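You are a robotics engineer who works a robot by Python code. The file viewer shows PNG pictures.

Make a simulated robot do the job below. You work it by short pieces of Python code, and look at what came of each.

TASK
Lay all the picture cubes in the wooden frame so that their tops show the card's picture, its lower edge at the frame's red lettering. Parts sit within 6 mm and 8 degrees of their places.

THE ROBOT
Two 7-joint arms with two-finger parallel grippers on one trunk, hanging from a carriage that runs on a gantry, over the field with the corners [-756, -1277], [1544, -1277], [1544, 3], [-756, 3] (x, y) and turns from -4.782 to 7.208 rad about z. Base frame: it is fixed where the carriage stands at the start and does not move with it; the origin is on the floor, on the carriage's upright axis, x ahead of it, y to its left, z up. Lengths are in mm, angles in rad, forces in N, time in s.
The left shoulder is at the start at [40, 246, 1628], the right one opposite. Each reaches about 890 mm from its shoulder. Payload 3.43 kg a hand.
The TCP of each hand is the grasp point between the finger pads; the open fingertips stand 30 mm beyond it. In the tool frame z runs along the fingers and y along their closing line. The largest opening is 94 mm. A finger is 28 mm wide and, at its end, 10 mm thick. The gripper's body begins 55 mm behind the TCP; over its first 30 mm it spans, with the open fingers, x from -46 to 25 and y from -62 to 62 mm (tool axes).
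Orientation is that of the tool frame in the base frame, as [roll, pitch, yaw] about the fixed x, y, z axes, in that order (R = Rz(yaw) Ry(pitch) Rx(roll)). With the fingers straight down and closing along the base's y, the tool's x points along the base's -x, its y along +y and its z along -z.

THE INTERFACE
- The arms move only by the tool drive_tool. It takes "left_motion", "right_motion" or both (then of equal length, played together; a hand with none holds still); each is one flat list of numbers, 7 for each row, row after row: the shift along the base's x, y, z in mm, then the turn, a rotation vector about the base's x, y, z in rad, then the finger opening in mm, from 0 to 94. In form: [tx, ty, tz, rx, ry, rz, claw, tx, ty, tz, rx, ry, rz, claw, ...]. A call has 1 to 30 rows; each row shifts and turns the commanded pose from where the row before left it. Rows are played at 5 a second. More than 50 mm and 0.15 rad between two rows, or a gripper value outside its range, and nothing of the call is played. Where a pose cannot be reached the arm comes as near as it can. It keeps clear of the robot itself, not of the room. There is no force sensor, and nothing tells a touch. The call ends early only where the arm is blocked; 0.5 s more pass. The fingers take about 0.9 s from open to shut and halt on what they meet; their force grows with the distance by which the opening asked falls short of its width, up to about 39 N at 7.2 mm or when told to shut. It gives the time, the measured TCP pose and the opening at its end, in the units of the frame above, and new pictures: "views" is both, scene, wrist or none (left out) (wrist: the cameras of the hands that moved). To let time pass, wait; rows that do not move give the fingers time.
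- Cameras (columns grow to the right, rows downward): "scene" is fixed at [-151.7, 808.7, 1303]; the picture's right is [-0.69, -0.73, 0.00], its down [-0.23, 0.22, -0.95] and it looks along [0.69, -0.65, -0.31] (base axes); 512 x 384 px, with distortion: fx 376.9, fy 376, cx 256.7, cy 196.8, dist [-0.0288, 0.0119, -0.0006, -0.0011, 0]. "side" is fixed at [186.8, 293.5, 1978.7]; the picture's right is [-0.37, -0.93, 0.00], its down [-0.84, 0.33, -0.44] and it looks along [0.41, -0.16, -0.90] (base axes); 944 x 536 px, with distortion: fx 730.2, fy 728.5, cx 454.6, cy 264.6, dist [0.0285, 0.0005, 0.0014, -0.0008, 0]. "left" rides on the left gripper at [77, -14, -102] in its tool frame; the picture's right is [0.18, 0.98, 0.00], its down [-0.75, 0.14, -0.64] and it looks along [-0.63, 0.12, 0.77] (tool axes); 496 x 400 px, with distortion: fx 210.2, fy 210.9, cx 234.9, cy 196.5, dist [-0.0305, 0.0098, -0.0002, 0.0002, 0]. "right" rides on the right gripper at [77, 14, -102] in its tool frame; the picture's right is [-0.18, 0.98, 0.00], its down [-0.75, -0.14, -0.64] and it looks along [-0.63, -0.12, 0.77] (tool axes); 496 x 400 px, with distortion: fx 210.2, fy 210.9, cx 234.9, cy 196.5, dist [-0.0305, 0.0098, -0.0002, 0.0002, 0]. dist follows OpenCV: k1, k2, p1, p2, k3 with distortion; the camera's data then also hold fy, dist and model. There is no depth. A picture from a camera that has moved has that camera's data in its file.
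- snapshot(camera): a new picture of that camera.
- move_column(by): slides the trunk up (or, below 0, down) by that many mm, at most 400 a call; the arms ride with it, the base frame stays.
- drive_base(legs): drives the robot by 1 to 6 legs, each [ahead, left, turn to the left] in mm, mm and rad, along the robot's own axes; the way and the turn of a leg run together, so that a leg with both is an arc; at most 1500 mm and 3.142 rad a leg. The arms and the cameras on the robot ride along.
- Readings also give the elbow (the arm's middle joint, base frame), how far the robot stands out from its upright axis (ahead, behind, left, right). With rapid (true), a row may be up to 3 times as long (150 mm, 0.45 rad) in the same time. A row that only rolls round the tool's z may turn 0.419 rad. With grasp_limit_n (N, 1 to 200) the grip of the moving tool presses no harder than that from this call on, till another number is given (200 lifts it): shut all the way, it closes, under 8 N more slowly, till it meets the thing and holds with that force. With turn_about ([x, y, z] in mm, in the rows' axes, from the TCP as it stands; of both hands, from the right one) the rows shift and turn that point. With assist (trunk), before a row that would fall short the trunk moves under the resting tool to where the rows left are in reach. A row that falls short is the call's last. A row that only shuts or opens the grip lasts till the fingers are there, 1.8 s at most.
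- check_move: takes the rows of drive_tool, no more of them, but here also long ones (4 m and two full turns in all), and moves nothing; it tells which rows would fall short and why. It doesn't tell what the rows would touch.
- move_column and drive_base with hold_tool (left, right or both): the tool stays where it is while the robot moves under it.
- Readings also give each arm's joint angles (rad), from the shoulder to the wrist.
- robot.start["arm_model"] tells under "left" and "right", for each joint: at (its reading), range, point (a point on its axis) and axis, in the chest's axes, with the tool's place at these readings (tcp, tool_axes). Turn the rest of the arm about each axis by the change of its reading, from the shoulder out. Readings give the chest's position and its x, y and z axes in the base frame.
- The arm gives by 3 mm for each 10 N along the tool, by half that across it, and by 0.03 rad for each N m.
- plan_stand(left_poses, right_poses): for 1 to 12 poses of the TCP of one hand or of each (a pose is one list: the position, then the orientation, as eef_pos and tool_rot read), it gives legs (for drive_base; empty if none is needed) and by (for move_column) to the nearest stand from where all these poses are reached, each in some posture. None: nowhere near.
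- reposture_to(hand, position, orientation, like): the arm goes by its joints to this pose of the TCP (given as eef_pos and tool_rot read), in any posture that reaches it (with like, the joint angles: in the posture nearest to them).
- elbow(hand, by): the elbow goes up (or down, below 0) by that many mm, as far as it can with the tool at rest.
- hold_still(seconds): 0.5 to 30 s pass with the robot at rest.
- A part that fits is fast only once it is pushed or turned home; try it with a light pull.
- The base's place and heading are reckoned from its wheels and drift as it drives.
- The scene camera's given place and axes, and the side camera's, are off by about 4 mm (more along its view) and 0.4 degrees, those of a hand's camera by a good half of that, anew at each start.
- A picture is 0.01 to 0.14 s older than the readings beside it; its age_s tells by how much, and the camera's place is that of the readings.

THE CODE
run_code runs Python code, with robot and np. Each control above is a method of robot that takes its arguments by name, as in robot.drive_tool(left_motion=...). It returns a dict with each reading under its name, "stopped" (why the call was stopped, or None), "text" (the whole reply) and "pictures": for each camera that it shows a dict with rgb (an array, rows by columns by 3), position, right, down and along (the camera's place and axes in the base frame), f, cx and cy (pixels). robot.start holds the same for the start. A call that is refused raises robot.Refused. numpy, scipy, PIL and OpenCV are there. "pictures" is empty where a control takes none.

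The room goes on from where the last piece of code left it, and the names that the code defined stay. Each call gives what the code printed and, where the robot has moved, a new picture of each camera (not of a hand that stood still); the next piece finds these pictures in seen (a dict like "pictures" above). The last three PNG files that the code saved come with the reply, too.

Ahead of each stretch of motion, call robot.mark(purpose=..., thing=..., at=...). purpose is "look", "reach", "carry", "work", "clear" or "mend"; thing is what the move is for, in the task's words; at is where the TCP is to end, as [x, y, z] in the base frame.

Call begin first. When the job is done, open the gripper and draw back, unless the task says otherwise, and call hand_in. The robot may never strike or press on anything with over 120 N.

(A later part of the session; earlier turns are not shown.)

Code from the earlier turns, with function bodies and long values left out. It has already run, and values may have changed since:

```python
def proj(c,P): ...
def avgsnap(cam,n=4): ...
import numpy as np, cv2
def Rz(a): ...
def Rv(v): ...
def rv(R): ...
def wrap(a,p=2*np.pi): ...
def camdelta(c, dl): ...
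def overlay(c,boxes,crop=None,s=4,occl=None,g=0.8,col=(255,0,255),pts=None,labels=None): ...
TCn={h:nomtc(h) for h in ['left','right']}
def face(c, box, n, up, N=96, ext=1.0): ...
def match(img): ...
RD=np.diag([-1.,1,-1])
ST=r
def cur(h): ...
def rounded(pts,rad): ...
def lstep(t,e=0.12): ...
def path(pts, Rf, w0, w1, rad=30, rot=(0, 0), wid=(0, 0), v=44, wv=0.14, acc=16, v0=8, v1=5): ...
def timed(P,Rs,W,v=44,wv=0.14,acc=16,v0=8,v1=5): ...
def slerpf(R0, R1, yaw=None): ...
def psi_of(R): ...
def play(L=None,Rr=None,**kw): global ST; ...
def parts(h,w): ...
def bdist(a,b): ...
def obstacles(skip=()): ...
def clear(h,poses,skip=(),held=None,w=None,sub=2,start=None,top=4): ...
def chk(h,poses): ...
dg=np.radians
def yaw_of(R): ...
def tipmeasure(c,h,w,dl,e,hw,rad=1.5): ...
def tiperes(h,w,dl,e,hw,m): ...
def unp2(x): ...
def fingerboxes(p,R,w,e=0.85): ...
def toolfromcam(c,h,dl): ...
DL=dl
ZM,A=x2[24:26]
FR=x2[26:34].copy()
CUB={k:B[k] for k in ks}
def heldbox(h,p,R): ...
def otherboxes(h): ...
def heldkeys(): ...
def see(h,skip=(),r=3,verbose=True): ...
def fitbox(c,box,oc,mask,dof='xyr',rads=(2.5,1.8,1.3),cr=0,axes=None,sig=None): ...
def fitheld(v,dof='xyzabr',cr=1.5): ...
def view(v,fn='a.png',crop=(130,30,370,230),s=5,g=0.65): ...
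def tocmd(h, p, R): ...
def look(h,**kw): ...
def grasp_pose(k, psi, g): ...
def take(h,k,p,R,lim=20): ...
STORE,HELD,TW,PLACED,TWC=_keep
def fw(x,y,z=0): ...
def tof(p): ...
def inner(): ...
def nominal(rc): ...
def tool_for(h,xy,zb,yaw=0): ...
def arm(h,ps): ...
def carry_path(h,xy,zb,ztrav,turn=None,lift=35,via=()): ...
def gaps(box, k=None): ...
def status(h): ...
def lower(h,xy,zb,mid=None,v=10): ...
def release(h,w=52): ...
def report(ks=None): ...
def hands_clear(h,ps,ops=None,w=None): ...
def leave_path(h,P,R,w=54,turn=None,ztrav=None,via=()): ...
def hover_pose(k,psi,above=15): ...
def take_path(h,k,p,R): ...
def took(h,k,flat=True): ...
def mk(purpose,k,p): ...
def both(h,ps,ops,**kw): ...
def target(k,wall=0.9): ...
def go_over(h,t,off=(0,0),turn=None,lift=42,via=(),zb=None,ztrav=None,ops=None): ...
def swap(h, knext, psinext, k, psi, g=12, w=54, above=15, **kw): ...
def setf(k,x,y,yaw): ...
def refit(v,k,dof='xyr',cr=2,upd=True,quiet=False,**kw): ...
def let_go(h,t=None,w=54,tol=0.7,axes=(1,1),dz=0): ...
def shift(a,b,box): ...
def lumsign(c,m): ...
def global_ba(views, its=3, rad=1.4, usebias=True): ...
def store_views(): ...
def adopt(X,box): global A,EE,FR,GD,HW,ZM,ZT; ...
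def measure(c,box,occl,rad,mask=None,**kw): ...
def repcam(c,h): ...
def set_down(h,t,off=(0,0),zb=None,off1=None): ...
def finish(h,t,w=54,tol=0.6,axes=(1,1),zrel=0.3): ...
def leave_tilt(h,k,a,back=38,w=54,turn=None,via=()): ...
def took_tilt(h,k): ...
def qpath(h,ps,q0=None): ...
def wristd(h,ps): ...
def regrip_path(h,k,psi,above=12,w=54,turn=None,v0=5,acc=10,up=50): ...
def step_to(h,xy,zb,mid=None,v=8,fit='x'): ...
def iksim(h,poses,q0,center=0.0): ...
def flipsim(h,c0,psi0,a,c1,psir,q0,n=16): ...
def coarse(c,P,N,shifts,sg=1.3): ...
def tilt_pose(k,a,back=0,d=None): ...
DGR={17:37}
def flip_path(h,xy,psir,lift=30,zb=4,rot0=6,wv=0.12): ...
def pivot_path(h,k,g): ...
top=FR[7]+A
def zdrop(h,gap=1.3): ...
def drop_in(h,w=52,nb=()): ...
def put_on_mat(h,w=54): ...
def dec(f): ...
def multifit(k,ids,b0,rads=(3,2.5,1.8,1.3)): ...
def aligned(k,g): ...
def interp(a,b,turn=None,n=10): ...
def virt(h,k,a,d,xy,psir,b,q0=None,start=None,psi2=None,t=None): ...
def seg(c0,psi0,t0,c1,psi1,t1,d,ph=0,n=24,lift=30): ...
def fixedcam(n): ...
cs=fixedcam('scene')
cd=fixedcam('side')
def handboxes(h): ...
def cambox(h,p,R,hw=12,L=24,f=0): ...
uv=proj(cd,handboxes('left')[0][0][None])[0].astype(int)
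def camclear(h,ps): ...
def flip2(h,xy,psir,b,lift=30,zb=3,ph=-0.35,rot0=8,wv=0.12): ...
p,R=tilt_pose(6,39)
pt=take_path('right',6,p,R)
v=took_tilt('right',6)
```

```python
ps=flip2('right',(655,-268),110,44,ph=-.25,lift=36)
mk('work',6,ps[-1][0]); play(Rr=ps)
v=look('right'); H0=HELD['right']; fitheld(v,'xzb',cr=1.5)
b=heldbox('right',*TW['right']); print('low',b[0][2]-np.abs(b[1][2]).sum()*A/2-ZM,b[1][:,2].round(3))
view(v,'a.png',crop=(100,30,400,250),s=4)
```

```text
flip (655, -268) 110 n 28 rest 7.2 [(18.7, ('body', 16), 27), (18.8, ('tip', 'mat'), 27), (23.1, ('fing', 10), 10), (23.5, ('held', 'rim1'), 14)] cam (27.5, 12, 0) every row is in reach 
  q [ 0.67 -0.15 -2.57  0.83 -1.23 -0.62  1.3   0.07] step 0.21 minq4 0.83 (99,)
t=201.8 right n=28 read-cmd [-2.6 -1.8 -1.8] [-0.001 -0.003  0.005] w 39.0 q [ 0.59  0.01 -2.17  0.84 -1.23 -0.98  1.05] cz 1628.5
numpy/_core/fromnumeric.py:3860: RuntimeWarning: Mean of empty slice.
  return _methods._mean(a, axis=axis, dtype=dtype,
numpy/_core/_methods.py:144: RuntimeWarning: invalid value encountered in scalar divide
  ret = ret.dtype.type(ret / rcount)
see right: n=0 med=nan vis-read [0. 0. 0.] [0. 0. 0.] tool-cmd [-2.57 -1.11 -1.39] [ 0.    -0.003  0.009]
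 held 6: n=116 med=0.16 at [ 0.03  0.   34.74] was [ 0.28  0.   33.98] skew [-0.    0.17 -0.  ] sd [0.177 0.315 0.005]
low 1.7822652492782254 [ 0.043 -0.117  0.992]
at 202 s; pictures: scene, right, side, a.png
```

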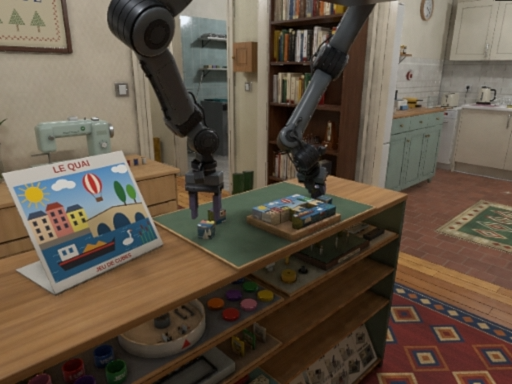

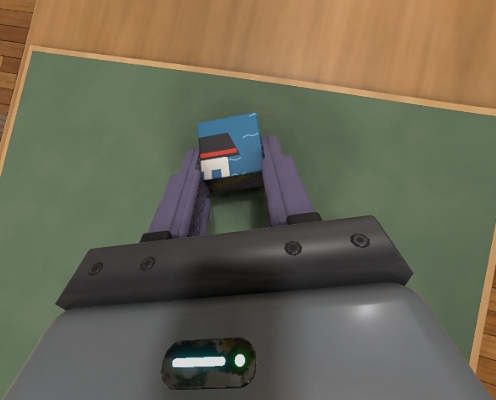

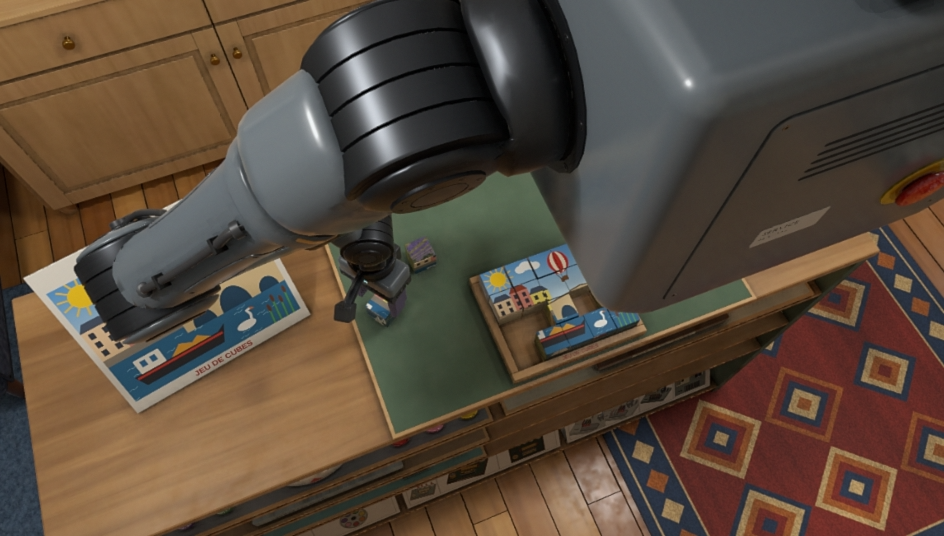

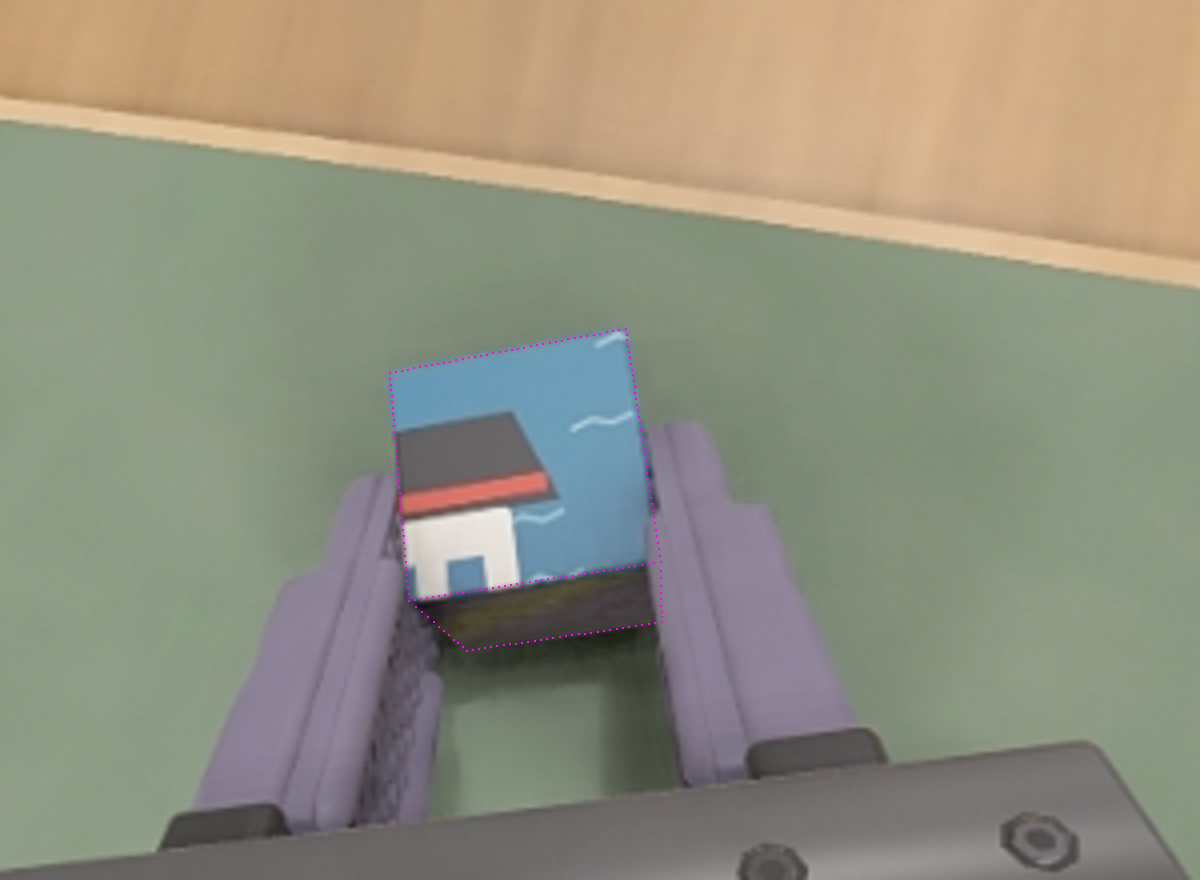

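```python
def put2(h,w=54):
    k=HELD[h][0]; b=heldbox(h,*TW[h]); p,R,w0=cur(h); low=b[0][2]-np.abs(b[1][2]).sum()*A/2-ZM
    p=p+[0,0,0.3-low]; mk('work',k,p); play(**arm(h,[(p,R,w0),(p,R,w)]))
    n=b[1][:,2]; r=np.arccos(n[2]); sh=-n[:2]/max(np.linalg.norm(n[:2]),1e-6)*A/2*(1-np.cos(r)+np.sin(r))
    HELD[h]=None; CUB[k]=(np.r_[b[0][:2]+sh,ZM+A/2],Rz(yaw_of(b[1])),b[2])
    v=look(h,skip=[k]); refit(v,k,cr=2); return v
v=put2('right'); view(v,'a.png',crop=(100,30,400,250),s=4)
print(match(face(v['c'],CUB[6],(0,0,1),(1,0,0))), np.degrees(yaw_of(CUB[6][1])))
ps=pivot_path('right',6,7.5); print(iksim('right',ps,ST['right_joint angles'])[-1].round(2))
```

```text
t=202.8 right n=2 read-cmd [-2.9 -3.   0.6] [-0.001 -0.003  0.005] w 54.1 q [ 0.58  0.01 -2.17  0.84 -1.23 -0.98  1.04] cz 1628.5
see right: n=0 med=nan vis-read [ 0. -0.  0.] [0. 0. 0.] tool-cmd [-2.95 -2.21 -1.81] [-0.001 -0.002  0.008]
 cube 6: n=114 med=0.35 moved [-0.23 -0.51  0.  ] [0.   0.   0.38] sd [0.12 0.11 0.01] 
[(np.float32(0.96924734), (3, 0), 0), (np.float32(0.5226863), (3, 1), 0), (np.float32(0.38503155), (2, 2), 0), (np.float32(0.3655537), (3, 2), 3), (np.float32(0.35967365), (2, 1), 0), (np.float32(0.35524416), (0, 4), 0), (np.float32(0.32713658), (2, 3), 3), (np.float32(0.31551227), (0, 1), 0), (np.float32(0.30174497), (0, 0), 0), (np.float32(0.2782721), (2, 3), 0), (np.float32(0.25882342), (3, 1), 3), (np.float32(0.2529887), (0, 3), 2), (np.float32(0.23910852), (2, 4), 0), (np.float32(0.22089864), (1, 0), 2), (np.float32(0.19151731), (1, 4), 2), (np.float32(0.18885691), (2, 0), 0), (np.float32(0.18763031), (3, 2), 0), (np.float32(0.186429), (1, 2), 2), (np.float32(0.165101), (1, 1), 1), (np.float32(0.16393438), (0, 0), 1), (np.float32(0.1612231), (2, 4), 3), (np.float32(0.1574217), (3, 2),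 2), (np.float32(0.15631868), (1, 3), 2), (np.float32(0.14544095), (2, 2), 3), (np.float32(0.13872617), (2, 0), 3), (np.float32(0.123822406), (2, 1), 3), (np.float32(0.0969412), (0, 2), 1), (np.float32(0.094674334), (3, 4), 3), (np.float32(0.09359429), (0, 3), 3), (np.float32(0.08335845), (1, 0), 1), (np.float32(0.07893867), (1, 4), 0), (np.float32(0.0750801), (1, 1), 0), (np.float32(0.06871748), (1, 1), 2), (np.float32(0.06728894), (0, 0), 3), (np.float32(0.054256584), (1, 3), 1), (np.float32(0.046584576), (0, 2), 0), (np.float32(0.032134637), (3, 1), 2), (np.float32(0.03209505), (2, 0), 1), (np.float32(0.031113828), (0, 0), 2), (np.float32(0.022218123), (3, 4), 1), (np.float32(0.012407224), (0, 2), 3), (np.float32(0.005157997), (3, 0), 2), (np.float32(-0.0039187246), (3, 2), 1), (np.float32(-0.01085039), (3, 4), 2), (np.float32(-0.01218074), (0, 3), 1), (np.float32(-0.0177806), (1, 2), 1), (np.float32(-0.025871694), (1, 0), 0), (np.float32(-0.042544253), (3, 4), 0), (np.float32(-0.052169908), (2, 2), 2), (np.float32(-0.06999512), (2, 4), 1), (np.float32(-0.08934194), (3, 0), 1), (np.float32(-0.08973605), (3, 1), 1), (np.float32(-0.09069895), (2, 3), 2), (np.float32(-0.09395758), (0, 4), 1), (np.float32(-0.09396082), (0, 1), 2), (np.float32(-0.10844608), (3, 3), 2), (np.float32(-0.12030711), (3, 3), 0), (np.float32(-0.12072977), (0, 4), 3), (np.float32(-0.13043196), (3, 0), 3), (np.float32(-0.13121033), (2, 3), 1), (np.float32(-0.14242554), (0, 1), 1), (np.float32(-0.14858525), (1, 4), 1), (np.float32(-0.16326807), (2, 1), 2), (np.float32(-0.1693826), (1, 3), 0), (np.float32(-0.17088054), (3, 3), 1), (np.float32(-0.17309391), (2, 4), 2), (np.float32(-0.17797333), (1, 0), 3), (np.float32(-0.1840822), (1, 2), 3), (np.float32(-0.18939996), (1, 2), 0), (np.float32(-0.20720533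), (0, 2), 2), (np.float32(-0.22035517), (1, 1), 3), (np.float32(-0.22748908), (0, 3), 0), (np.float32(-0.23268643), (2, 1), 1), (np.float32(-0.23483856), (0, 4), 2), (np.float32(-0.23504844), (3, 3), 3), (np.float32(-0.2748126), (1, 4), 3), (np.float32(-0.3231602), (2, 2), 1), (np.float32(-0.3269918), (0, 1), 3), (np.float32(-0.3383333), (1, 3), 3), (np.float32(-0.33937657), (2, 0), 2)] 110.67716650760617
 pivot n 9 [(3.8, ('tip', 6), 6), (3.8, ('fing', 6), 4), (17.6, ('tip', 'mat'), 0)] every row is in reach
[ 0.95  0.52 -2.38  1.47 -0.4  -0.44  0.56  0.  ]
at 203 s; pictures: scene, right, side, a.png
```

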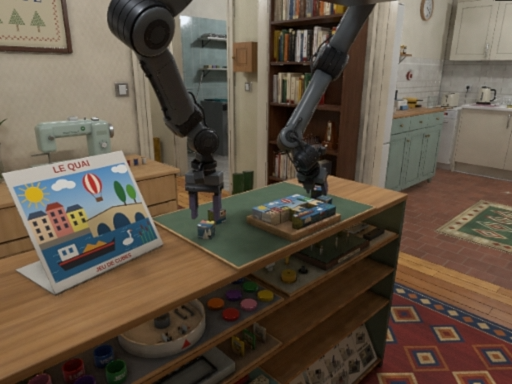

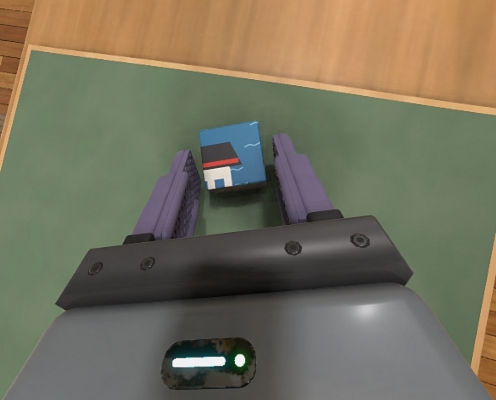

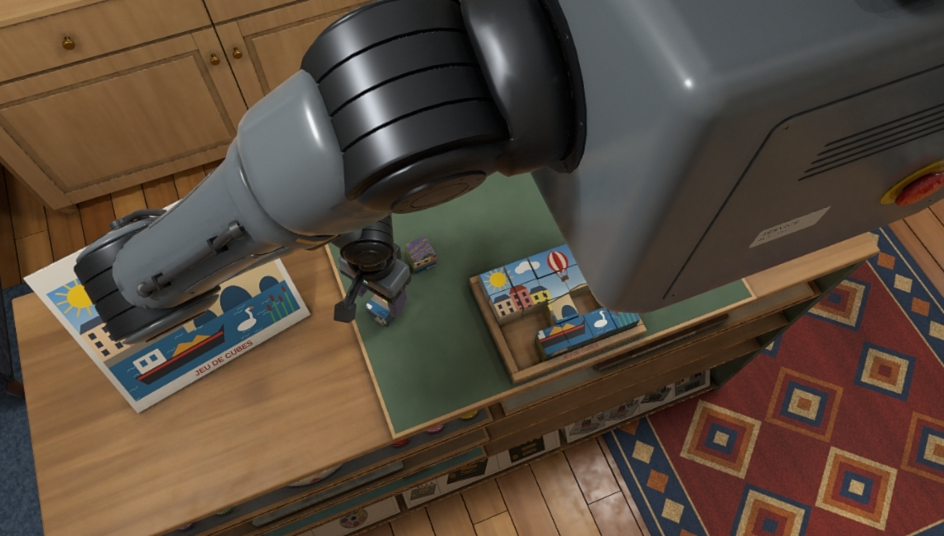

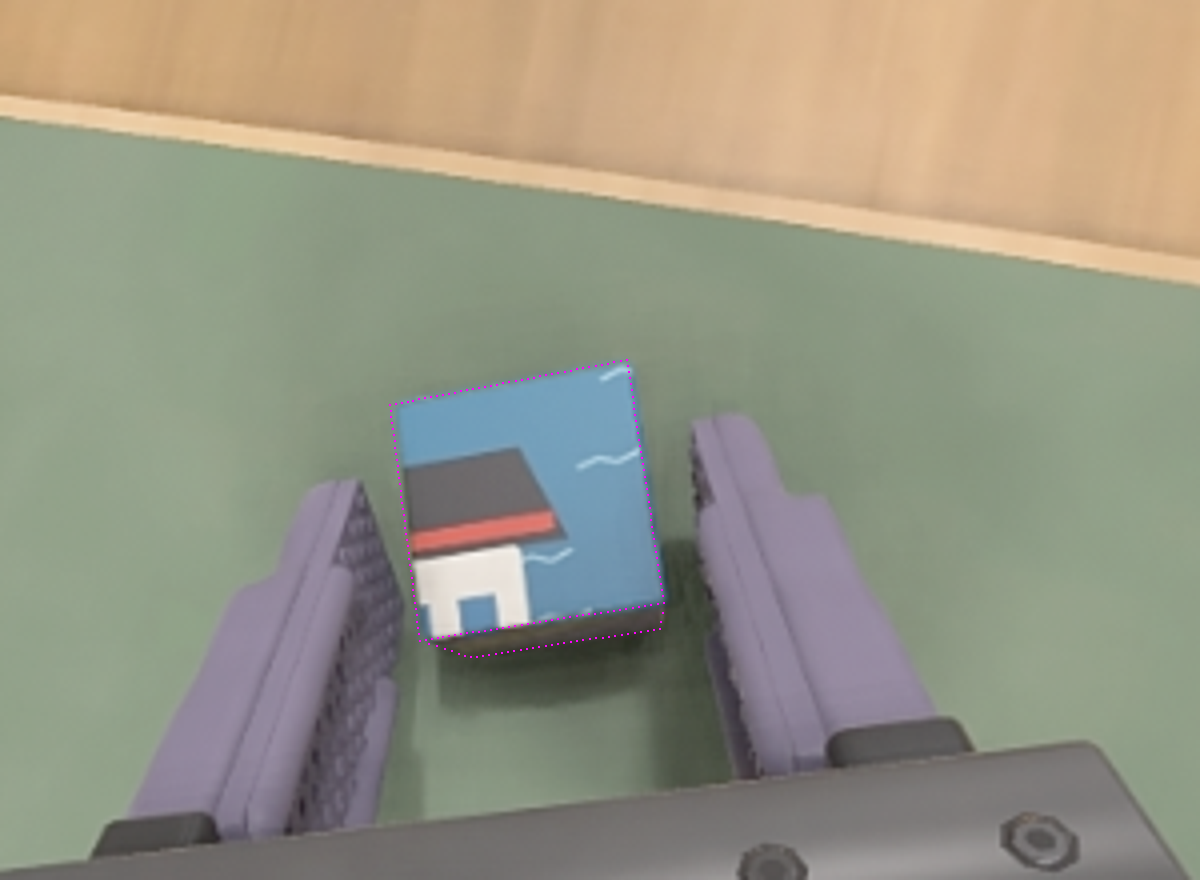

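```python
mk('reach',6,ps[-1][0]); play(Rr=ps)
v=look('right',skip=[6]); b=refit(v,6,'xyzr',cr=1.5,upd=False); p,R=TW['right']; print('in tool',(R.T@(b[0]-p)).round(2),'g',A/2+30-(R.T@(b[0]-p))[2],np.degrees(rv(R.T@b[1]@RD)).round(2))
view(v,'a.png',crop=(100,30,400,250),s=4)
```

```text
t=204.9 right n=9 read-cmd [-0.8 -1.8 -0.9] [ 0.004 -0.001  0.   ] w 54.1 q [ 0.84  0.6  -2.19  1.47 -0.46 -0.48  0.41] cz 1628.3
see right: n=2 med=0.12 vis-read [ 0.09  0.01 -0.04] [-0. -0. -0.] tool-cmd [-2.39 -0.92 -0.8 ] [ 0.003 -0.002  0.002]
 cube 6: n=158 med=0.19 moved [ 0.12  0.43 -0.84] [ 0.    0.   -1.19] sd [0.1  0.21 0.41 0.01] 
in tool [ 0.83  0.55 44.06] g 5.654586878794646 [0.22 0.22 1.08]
at 205 s; pictures: scene, right, side, a.png
```

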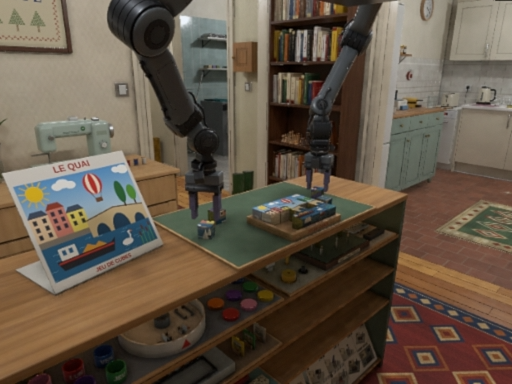

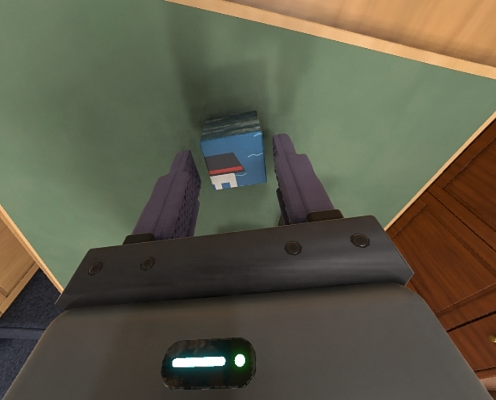

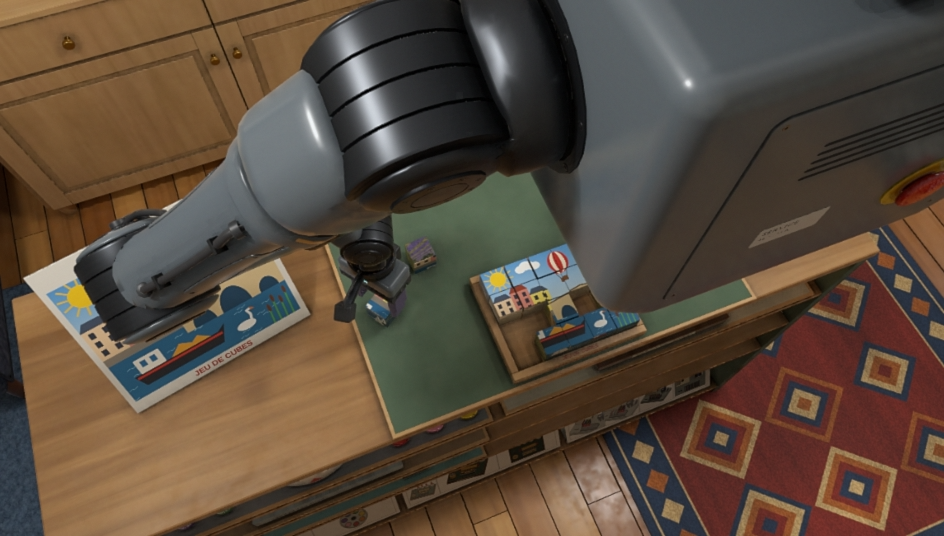

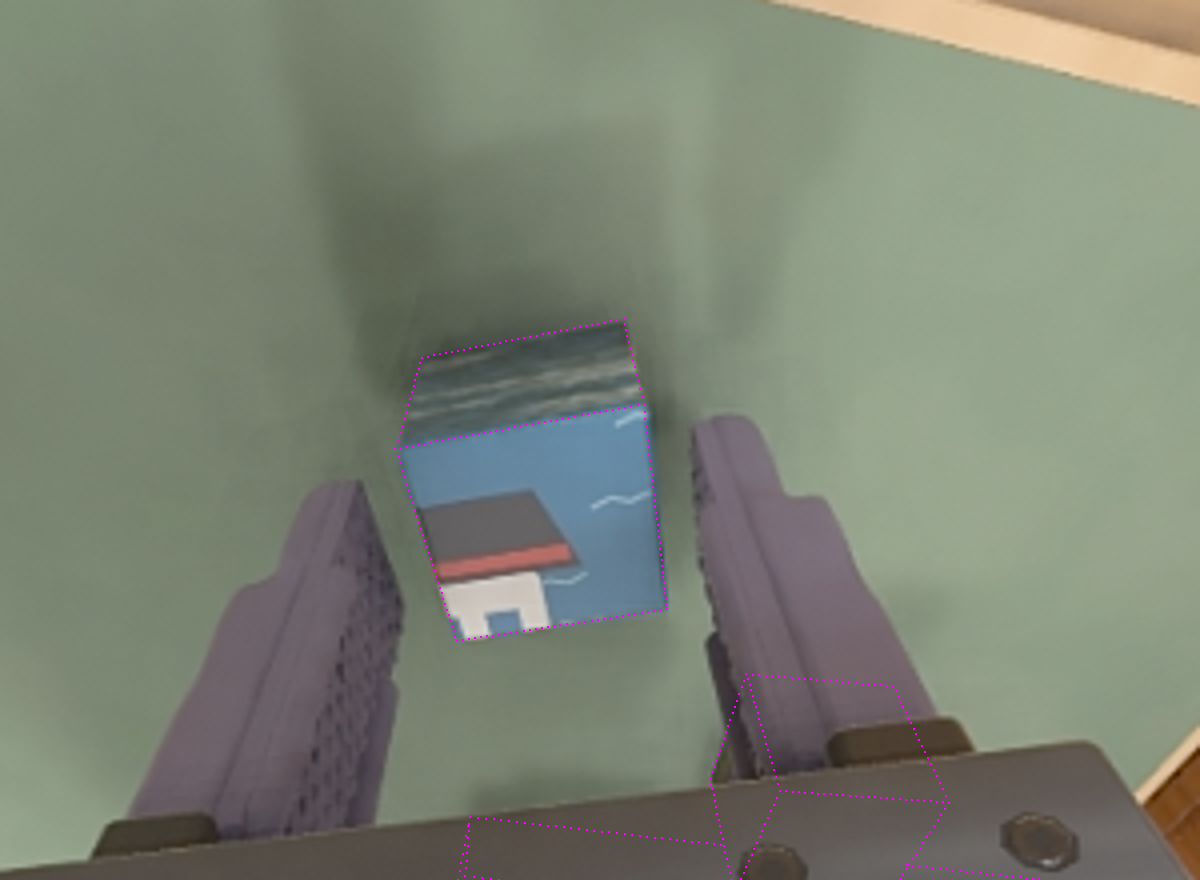

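```python
def close_on(h,k,b,g):
    p,R=TW[h]; pc,Rc,w=cur(h); rel=R.T@(b[0]-p); d=R@np.array([rel[0]*.7,rel[1]*.7,rel[2]-(A/2+30-g)])
    ps=([(pc+d,Rc,w)] if np.linalg.norm(d)>1.0 else [])
    ps=ps+[((ps[0][0] if ps else pc),Rc,0.)]
    mk('reach',k,ps[-1][0]); play(**arm(h,ps),grasp_limit_n=20); assert 37.5<ST[h+'_width']<41
    CUB[k]=(np.r_[b[0][:2],ZM+A/2],b[1],b[2])
    v=took(h,k); fitheld(v,'xz',cr=1); return v
v=close_on('right',6,b,7.7)
t6=np.array([-61.2,81.0])
v=go_over('right',t6,off=(3,2.5),turn=-psi_of(cur('right')[1]))
fitheld(v,'xz',cr=1)
for k in (5,19,14): refit(v,k,cr=0,rads=(1.5,1.2),quiet=True)
status('right'); view(v,'a.png',crop=(100,30,400,250),s=4)
```

```text
t=206.4 right n=2 read-cmd [-2. -2. -1.] [ 0.004 -0.003  0.   ] w 39.4 q [ 0.84  0.6  -2.19  1.46 -0.45 -0.48  0.4 ] cz 1628.2
see right: n=0 med=nan vis-read [0. 0. 0.] [0. 0. 0.] tool-cmd [-2.61 -0.68 -1.01] [ 0.002 -0.002  0.003]
 cube was at [ 0.5   0.04 40.97] skew [0.22 0.15 1.11]
 held 6: n=110 med=0.22 at [ 0.2  -0.   40.97] was [ 0.5   0.   40.97] skew [0.   0.15 0.  ] sd [0.09]
 held 6: n=111 med=0.25 at [-0.14  0.   41.63] was [ 0.2  -0.   40.97] skew [0.   0.15 0.  ] sd [0.272 0.512]
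 carry n 19 turn -110 clear [(8.6, ('held', 5), 18), (17.9, ('held', 2), 8), (17.9, ('held', 10), 10), (17.9, ('held', 15), 11)] every row is in reach
 hands (84, 'wrist', 'wrist', 17)
t=210.7 right n=19 read-cmd [-1.6 -1.6  0. ] [ 0.001 -0.003  0.001] w 39.4 q [ 0.22  0.08 -1.58  1.38 -0.67 -1.22  2.22] cz 1628.1
see right: n=794 med=0.23 vis-read [-0.79  0.02  0.55] [-0.001  0.001 -0.001] tool-cmd [-1.55 -1.66 -0.63] [ 0.    -0.001  0.003]
 held 6: n=109 med=0.23 at [-0.14  0.   41.63] was [-0.14  0.   41.63] skew [0.   0.15 0.  ] sd [0.094]
 held in frame [-57.12  82.64] bottom-floor 44.82 tips-tops 36.60 rot [ 0.17 -0.01 -0.  ] gaps far/near/left/right [40.7  5.9  1.   4.3]
 held 6: n=112 med=0.16 at [ 0.25 -0.   40.85] was [-0.14  0.   41.63] skew [0.   0.15 0.  ] sd [0.194 0.35 ]
 cube 5: n=74 med=0.15 moved [-0.18  0.12  0.  ] [0.   0.   0.69] sd [0.14 0.14 0.01] 
 cube 19: n=110 med=0.20 moved [-0.1  -0.38  0.  ] [0.   0.   0.69] sd [0.1  0.19 0.01] 
 held in frame [-57.52  82.64] bottom-floor 45.60 tips-tops 36.60 rot [ 0.17 -0.01 -0.  ] gaps far/near/left/right [41.1  5.5  1.   4.2]
at 211 s; pictures: scene, right, side, a.png
```

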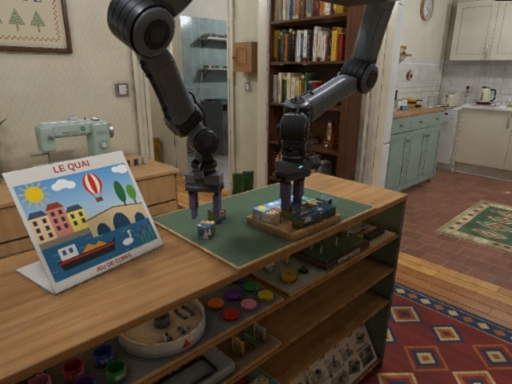

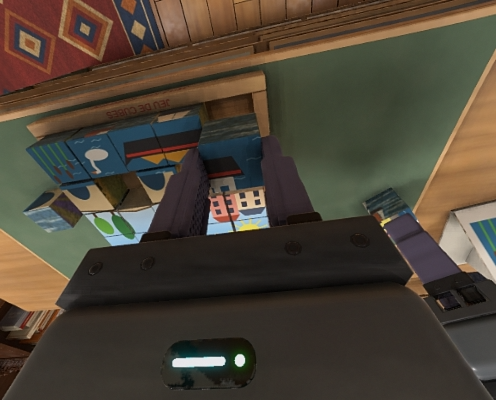

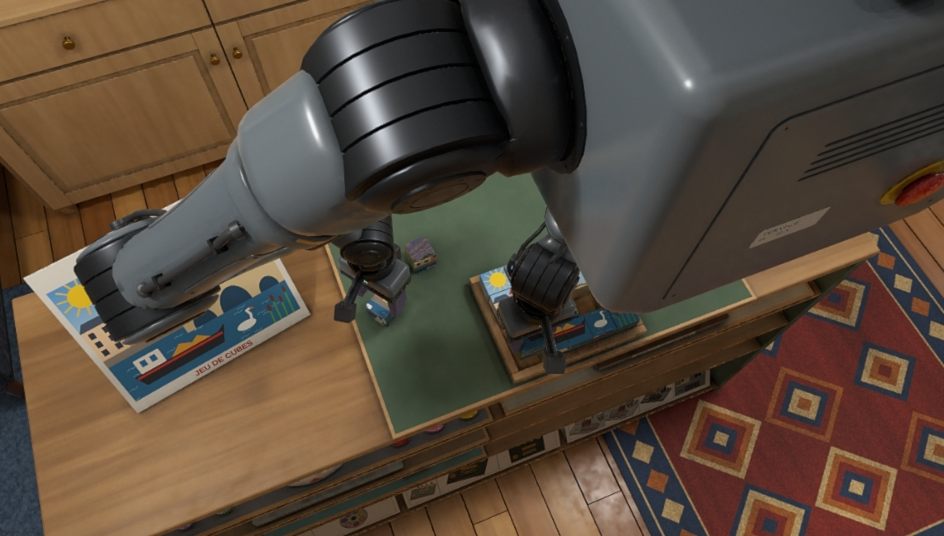

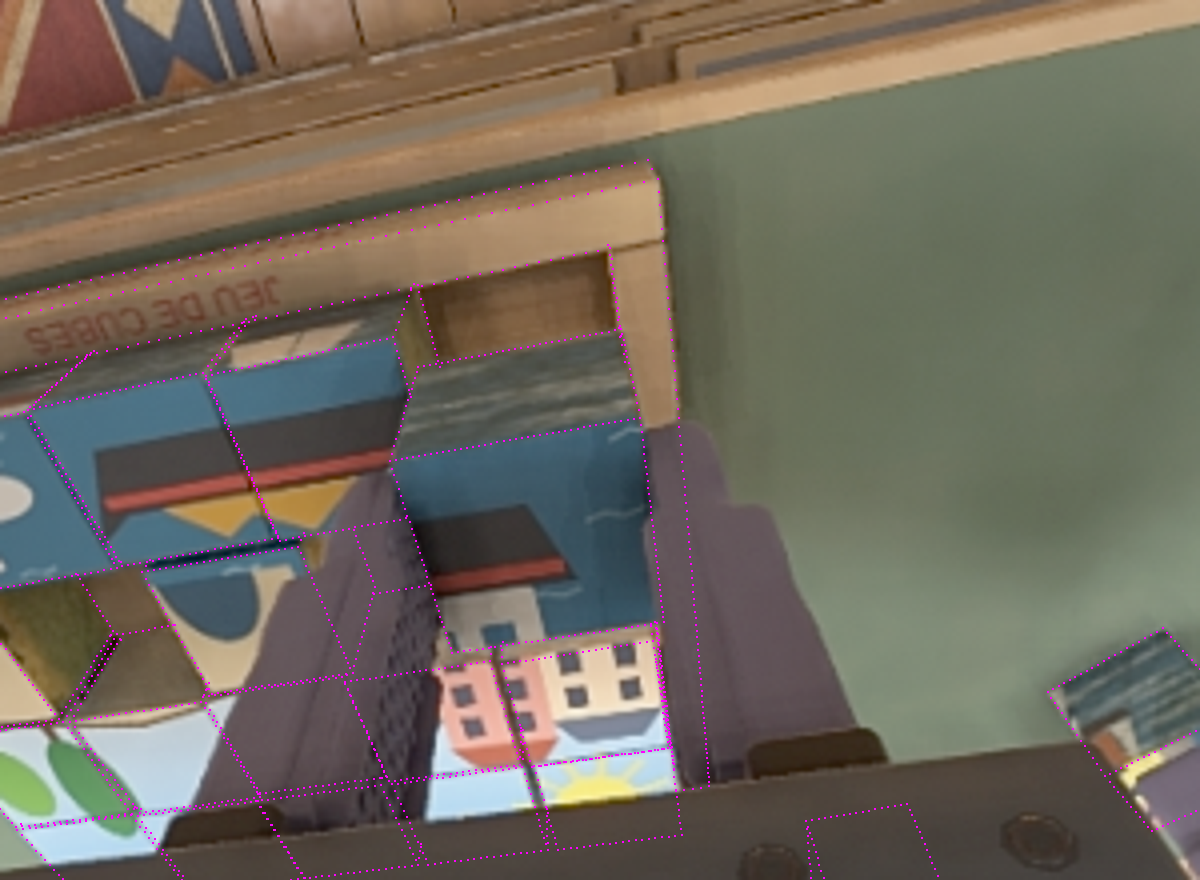

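```python
k,hp,hR=HELD['right']; HELD['right']=(k,np.array([0.1,0,41.15]),hR)
t6=np.array([-61.4,80.7]); z=zdrop('right',1.7)
v=step_to('right',t6,z,mid=[(t6+(2,1.8),top-2),(t6+(0.3,0),z+6)],v=11)
view(v,'a.png',crop=(100,30,400,250),s=4)
```

```text
t=212.3 right n=6 read-cmd [-2.1 -3.4 -1.1] [ 0.004 -0.001  0.001] w 39.4 q [ 0.24  0.05 -1.67  1.25 -0.55 -1.11  2.17] cz 1628.1
see right: n=768 med=0.25 vis-read [-0.79 -0.49  0.19] [ 0.    -0.    -0.002] tool-cmd [-1.84 -2.22 -1.21] [0.003 0.    0.003]
 held 6: n=115 med=0.29 at [ 0.31 -0.   41.15] was [ 0.1   0.   41.15] skew [0.   0.15 0.  ] sd [0.109]
 held in frame [-61.94  80.26] bottom-floor 9.68 tips-tops 1.00 rot [ 0.17  0.07 -0.  ] gaps far/near/left/right [45.5  1.1  3.3  1.8]
at 212 s; pictures: scene, right, side, a.png
```

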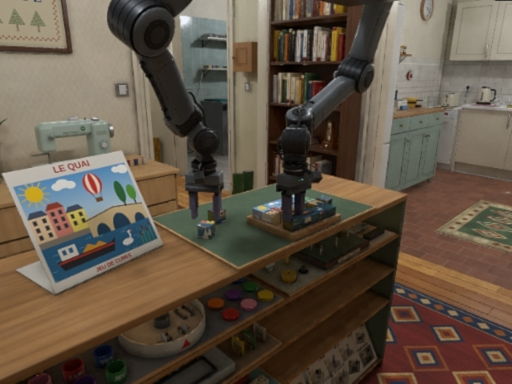

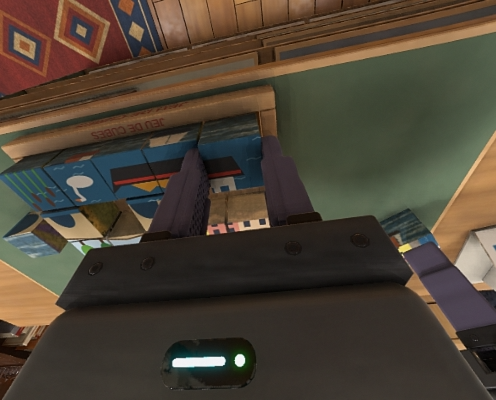

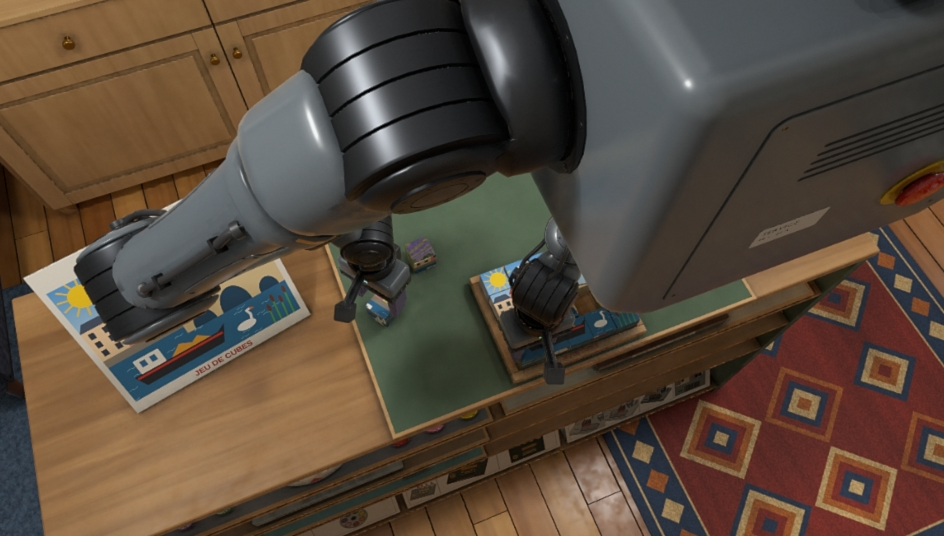

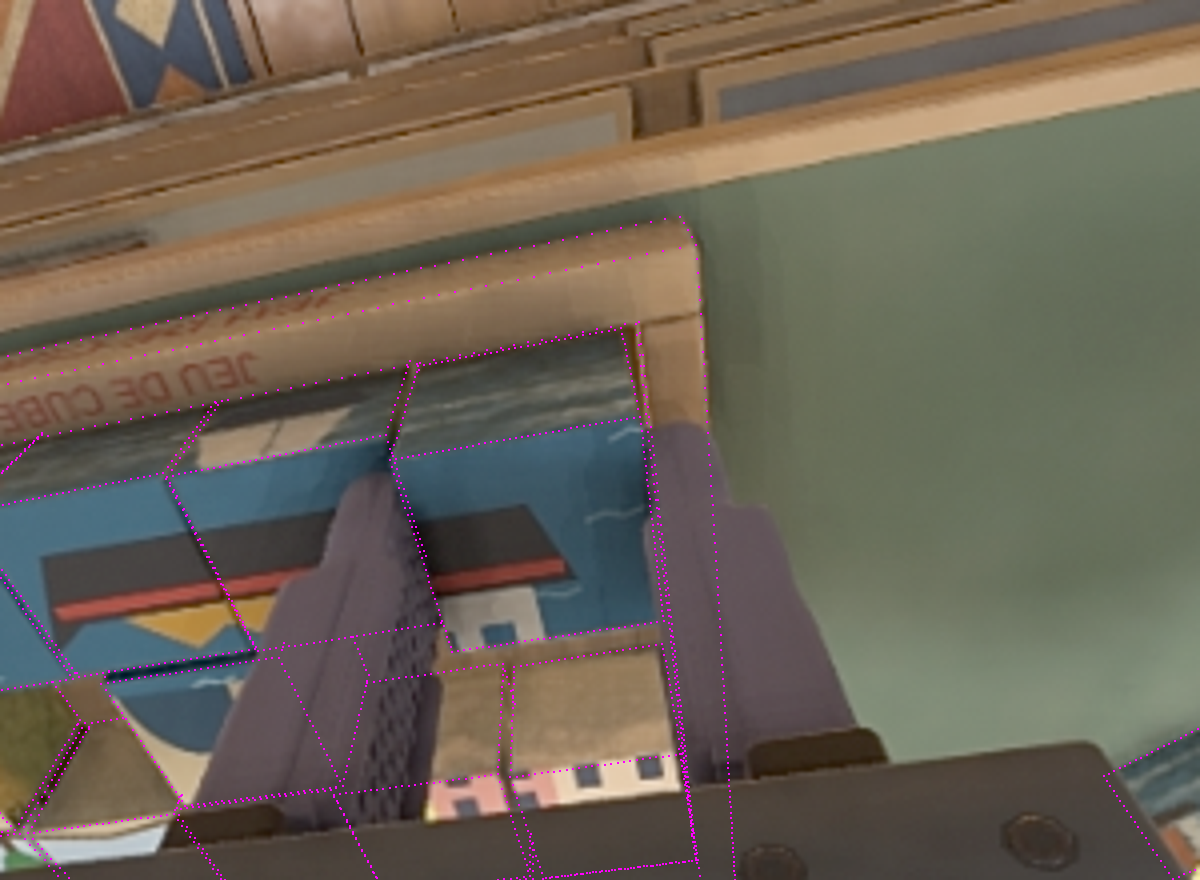

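```python
v=drop_in('right',w=52,nb=(5,))
view(v,'a.png',crop=(100,30,400,250),s=4)
DGR[16]=34
for a in (44,46,48):
    for w in (50,54):
        P,R=tilt_pose(16,a); print(a,w,P.round(),[c for c in clear('right',[(P,R,w)],start=(P,R,w),skip=[16],top=30) if c[1][0]!='cam'][:4],camclear('right',[(P,R,w)]))
for xy,psir in [((530,-265),110),((560,-260),110),((600,-260),110),((560,-260),125)]:
    Q,cl=virt('right',16,47,34,xy,psir,43,psi2=270,t=(-20.5,-41))
    print(xy,psir,'pick',Q[9,:7].round(2),'set',Q[33,:7].round(2),'err %.1f %.1f %.1f'%(Q[:34,7].max(),Q[34:42,7].max(),Q[42:,7].max()),'minq4 %.2f'%Q[:,3].min(),'end',Q[-1,:7].round(2),cl)
```

```text
t=213.3 right n=1 read-cmd [-2.  -3.3 -1. ] [ 0.004 -0.001  0.001] w 52.4 q [ 0.24  0.05 -1.67  1.25 -0.55 -1.11  2.17] cz 1628.1
see right: n=825 med=0.29 vis-read [-0.84 -0.22  0.34] [-0.    -0.    -0.002] tool-cmd [-1.77 -1.81 -0.96] [0.003 0.    0.003]
 cube 6: n=125 med=0.39 moved [-0.23  0.87  0.  ] [0.   0.   1.74] sd [0.15 0.15 0.01] 
 cube 5: n=94 med=0.26 moved [ 0.2  -0.07  0.  ] [ 0.    0.   -0.62] sd [0.11 0.13 0.01] 
  6 (3, 0) [-62.17  81.13] off nominal [-0.5 -1.2] yaw 1.74 gaps [45.2  0.3  1.9  2.2]
  5 (3, 1) [-61.74  38.79] off nominal [-0.  -2.4] yaw -0.27 gaps [ 1.9  1.2  2.2 -0. ]
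44 50 [ 545. -195.  902.] [(9.5, ('fing', 'rim2'), 0), (12.9, ('tip', 'mat'), 0), (14.4, ('tip', 'rim2'), 0), (16.9, ('fing', 15), 0)] (40.0, 1, 0)
44 54 [ 545. -195.  902.] [(8.4, ('fing', 'rim2'), 0), (12.4, ('tip', 'rim2'), 0), (12.9, ('tip', 'mat'), 0), (14.9, ('fing', 15), 0)] (40.0, 1, 0)
46 50 [ 544. -195.  902.] [(8.8, ('fing', 'rim2'), 0), (12.4, ('tip', 'mat'), 0), (14.4, ('tip', 'rim2'), 0), (15.3, ('body', 7), 0)] (40.0, 1, 0)
46 54 [ 544. -195.  902.] [(7.6, ('fing', 'rim2'), 0), (12.4, ('tip', 'mat'), 0), (12.4, ('tip', 'rim2'), 0), (14.8, ('fing', 7), 0)] (40.0, 1, 0)
48 50 [ 543. -195.  901.] [(8.1, ('fing', 'rim2'), 0), (12.0, ('tip', 'mat'), 0), (12.7, ('body', 7), 0), (14.4, ('tip', 'rim2'), 0)] (40.0, 1, 0)
48 54 [ 543. -195.  901.] [(6.8, ('fing', 'rim2'), 0), (12.0, ('tip', 'mat'), 0), (12.4, ('tip', 'rim2'), 0), (12.7, ('body', 7), 0)] (40.0, 1, 0)
(530, -265) 110 pick [ 0.74 -0.05 -2.57  1.45  0.18 -1.53  2.88] set [ 0.49 -0.14 -2.57  0.92 -1.33 -0.77  1.54] err 806.6 4.3 1.4 minq4 0.92 end [ 0.91 -0.1  -2.57  1.5  -0.62 -0.6  -1.5 ] [(20.8, ('body', 15), 0)]
(560, -260) 110 pick [ 0.74 -0.05 -2.57  1.45  0.18 -1.53  2.88] set [ 0.54 -0.15 -2.57  0.9  -1.31 -0.73  1.48] err 803.7 2.7 1.4 minq4 0.90 end [ 0.91 -0.1  -2.57  1.5  -0.62 -0.6  -1.5 ] [(17.3, ('body', 2), 0)]
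(600, -260) 110 pick [ 0.74 -0.05 -2.57  1.45  0.18 -1.53  2.88] set [ 0.6  -0.15 -2.57  0.88 -1.27 -0.68  1.4 ] err 804.9 1.5 1.4 minq4 0.88 end [ 0.91 -0.1  -2.57  1.5  -0.62 -0.6  -1.5 ] [(16.8, ('body', 10), 0)]
(560, -260) 125 pick [ 0.74 -0.05 -2.57  1.45  0.18 -1.53  2.88] set [ 0.5  -0.11 -2.57  0.97 -1.3  -0.97  1.34] err 820.9 5.2 1.2 minq4 0.97 end [ 0.91 -0.1  -2.57  1.5  -0.62 -0.6  -1.5 ] [(15.3, ('body', 15), 0)]
at 213 s; pictures: scene, right, side, a.png
```

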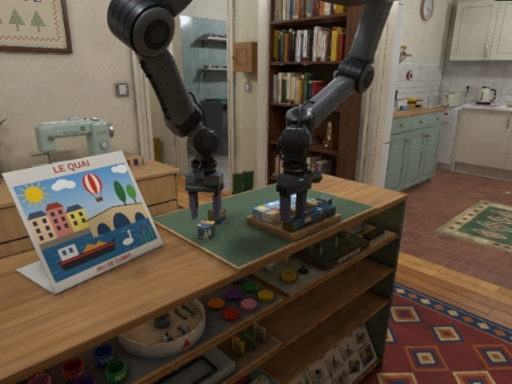

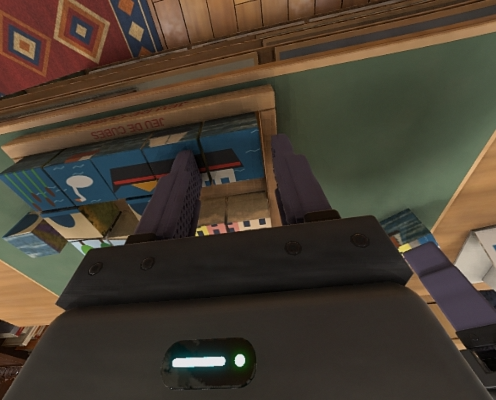

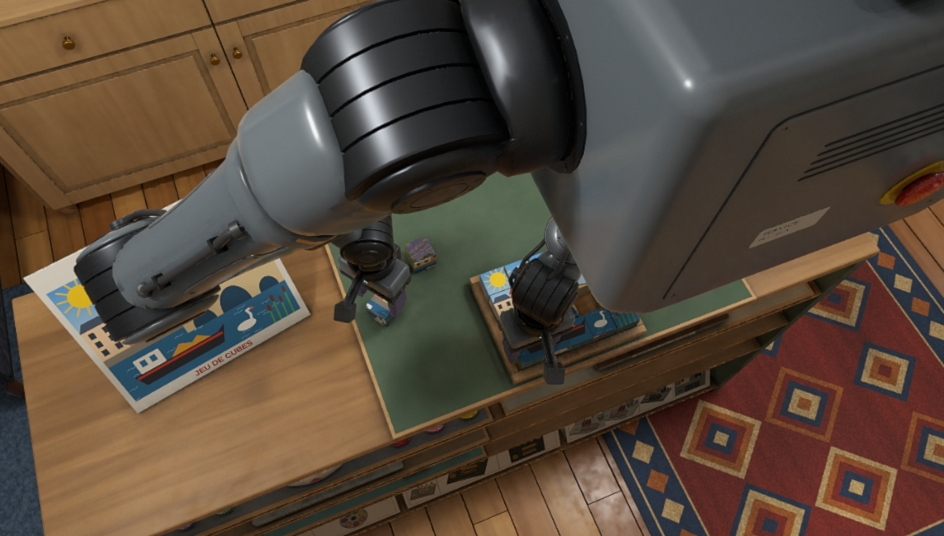

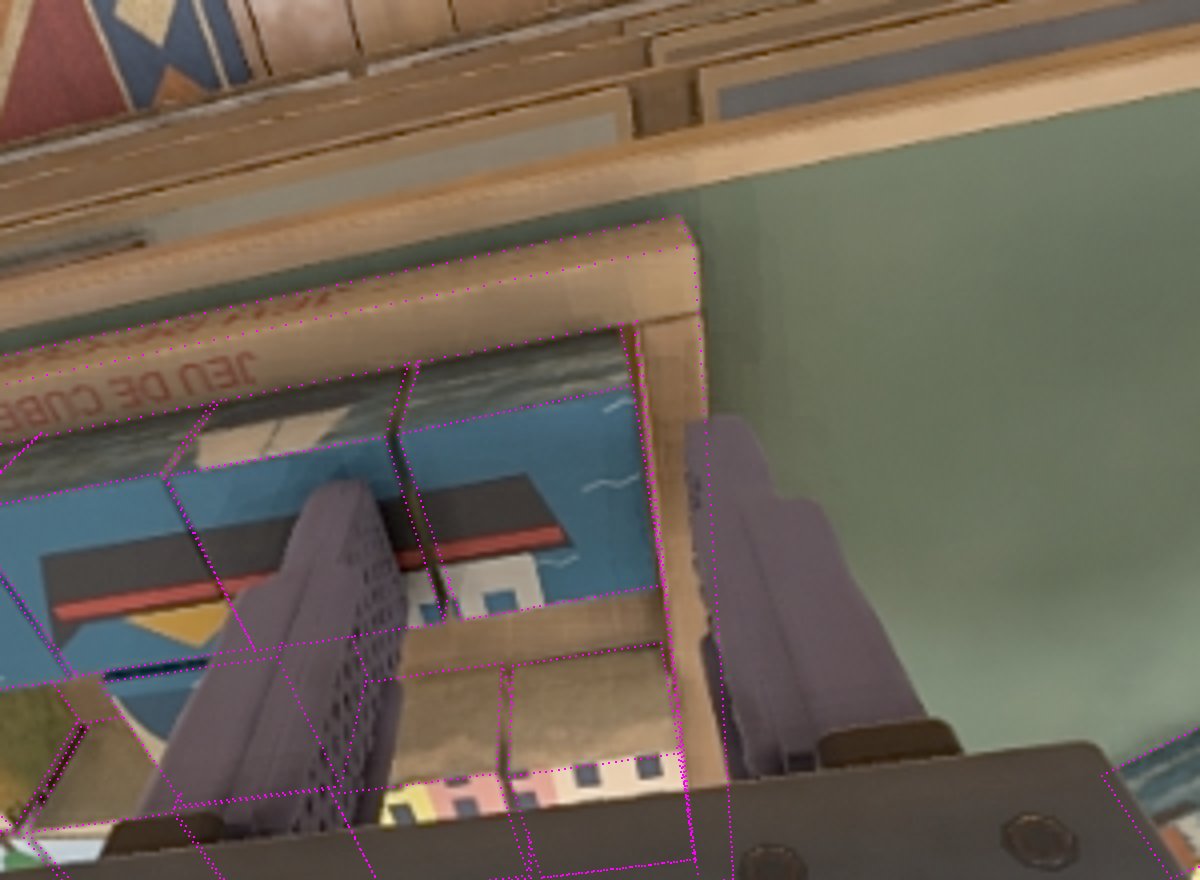

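```python
look('right',verbose=False)
def leave_tilt2(h,k,a,back=38,w=54,via=(),r0=0.0,zt=None,pre=25,quiet=False):
    P,R=tilt_pose(k,a,back); pc,Rc=tocmd(h,P,R); p0,R0,w0=cur(h); zt=zt or FR[7]+A+30+24
    turn=wrap(psi_of(Rc)-psi_of(R0)); lift=max(FR[7]+A+30+4-p0[2],3); pr=pc-R[:,2]*pre; pr[2]=max(pr[2],zt-12)
    pts=[p0,np.r_[p0[:2],zt]]+[np.r_[q,zt] for q in via]+[pr,pc]
    L=sum(np.linalg.norm(np.diff(pts,axis=0),axis=1))
    ps=path(pts,slerpf(R0,Rc,turn),w0,w,rad=[(max(zt-p0[2]-lift,5),50)]+[(60,60)]*len(via)+[(50,25)],rot=(lift+r0*L,8),wid=(lift,10))
    Q=iksim(h,ps,ST[h+'_joint angles']); r=chk(h,ps)
    print(' n',len(ps),[c for c in clear(h,ps[1:],start=ps[0],skip=heldkeys(),top=30) if c[1][0]!='cam'][:2],camclear(h,ps),r['text'][:150],'\n   q',Q[-1].round(2),'maxerr %.1f'%Q[:,7].max(),'step %.2f'%np.abs(np.diff(Q[:,:7],axis=0)).max())
    return ps
for r0 in (0,.3,.5,.65):
    print(r0); leave_tilt2('right',16,47,back=36,w=52,r0=r0)
for via in ([(560,-190)],[(530,-240)]):
  for r0 in (.4,.6):
    print(via,r0); leave_tilt2('right',16,47,back=36,w=52,r0=r0,via=via)
print(ST['right_elbow'] if 'right_elbow' in ST else [k for k in ST.keys()])
```

```text
0
 n 10 [(9.4, ('tip', 7), 6), (12.4, ('tip', 16), 8)] (40.0, 1, 0) every row is in reach 
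   q [  0.71  -0.06  -2.57   1.51  -0.16  -1.62   3.   171.46] maxerr 171.5 step 0.34
0.3
 n 11 [(9.9, ('tip', 7), 7), (12.3, ('tip', 17), 5)] (40.0, 1, 0) every row is in reach 
   q [  0.71  -0.06  -2.57   1.51  -0.16  -1.62   3.   171.54] maxerr 176.2 step 0.34
0.5
 n 13 [(9.2, ('tip', 7), 8), (12.4, ('tip', 16), 11)] (40.0, 1, 0) every row is in reach 
   q [  0.72  -0.06  -2.57   1.53  -0.12  -1.62   3.   178.56] maxerr 290.6 step 0.48
0.65
 n 14 [(8.9, ('tip', 7), 7), (12.4, ('tip', 16), 12)] (40.0, 1, 0) every row is in reach 
   q [ 0.21  0.29 -2.55  1.08  1.43 -0.98  1.29  0.  ] maxerr 31.5 step 0.48
[(560, -190)] 0.4
 n 13 [(12.4, ('tip', 16), 11), (17.8, ('fing', 7), 11)] (40.0, 1, 0) every row is in reach 
   q [ 0.2   0.3  -2.51  1.09  1.42 -0.95  1.28  0.  ] maxerr 91.6 step 0.54
[(560, -190)] 0.6
 n 14 [(12.4, ('tip', 16), 12), (17.8, ('fing', 7), 12)] (40.0, 1, 0) every row is in reach 
   q [ 0.2   0.29 -2.54  1.08  1.43 -0.97  1.29  0.  ] maxerr 8.0 step 0.45
[(530, -240)] 0.4
 n 13 [(12.4, ('tip', 16), 11), (17.8, ('fing', 7), 11)] (40.0, 1, 0) every row is in reach 
   q [ 0.18  0.31 -2.49  1.09  1.42 -0.93  1.26  0.  ] maxerr 23.6 step 0.53
[(530, -240)] 0.6
 n 15 [(12.4, ('tip', 16), 13), (17.8, ('fing', 7), 13)] (40.0, 1, 0) every row is in reach 
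   q [ 0.2   0.29 -2.53  1.08  1.43 -0.97  1.29  0.  ] maxerr 2.2 step 0.42
[527.2, -261.6, 1297.3]
at 213 s; pictures: scene, side
```

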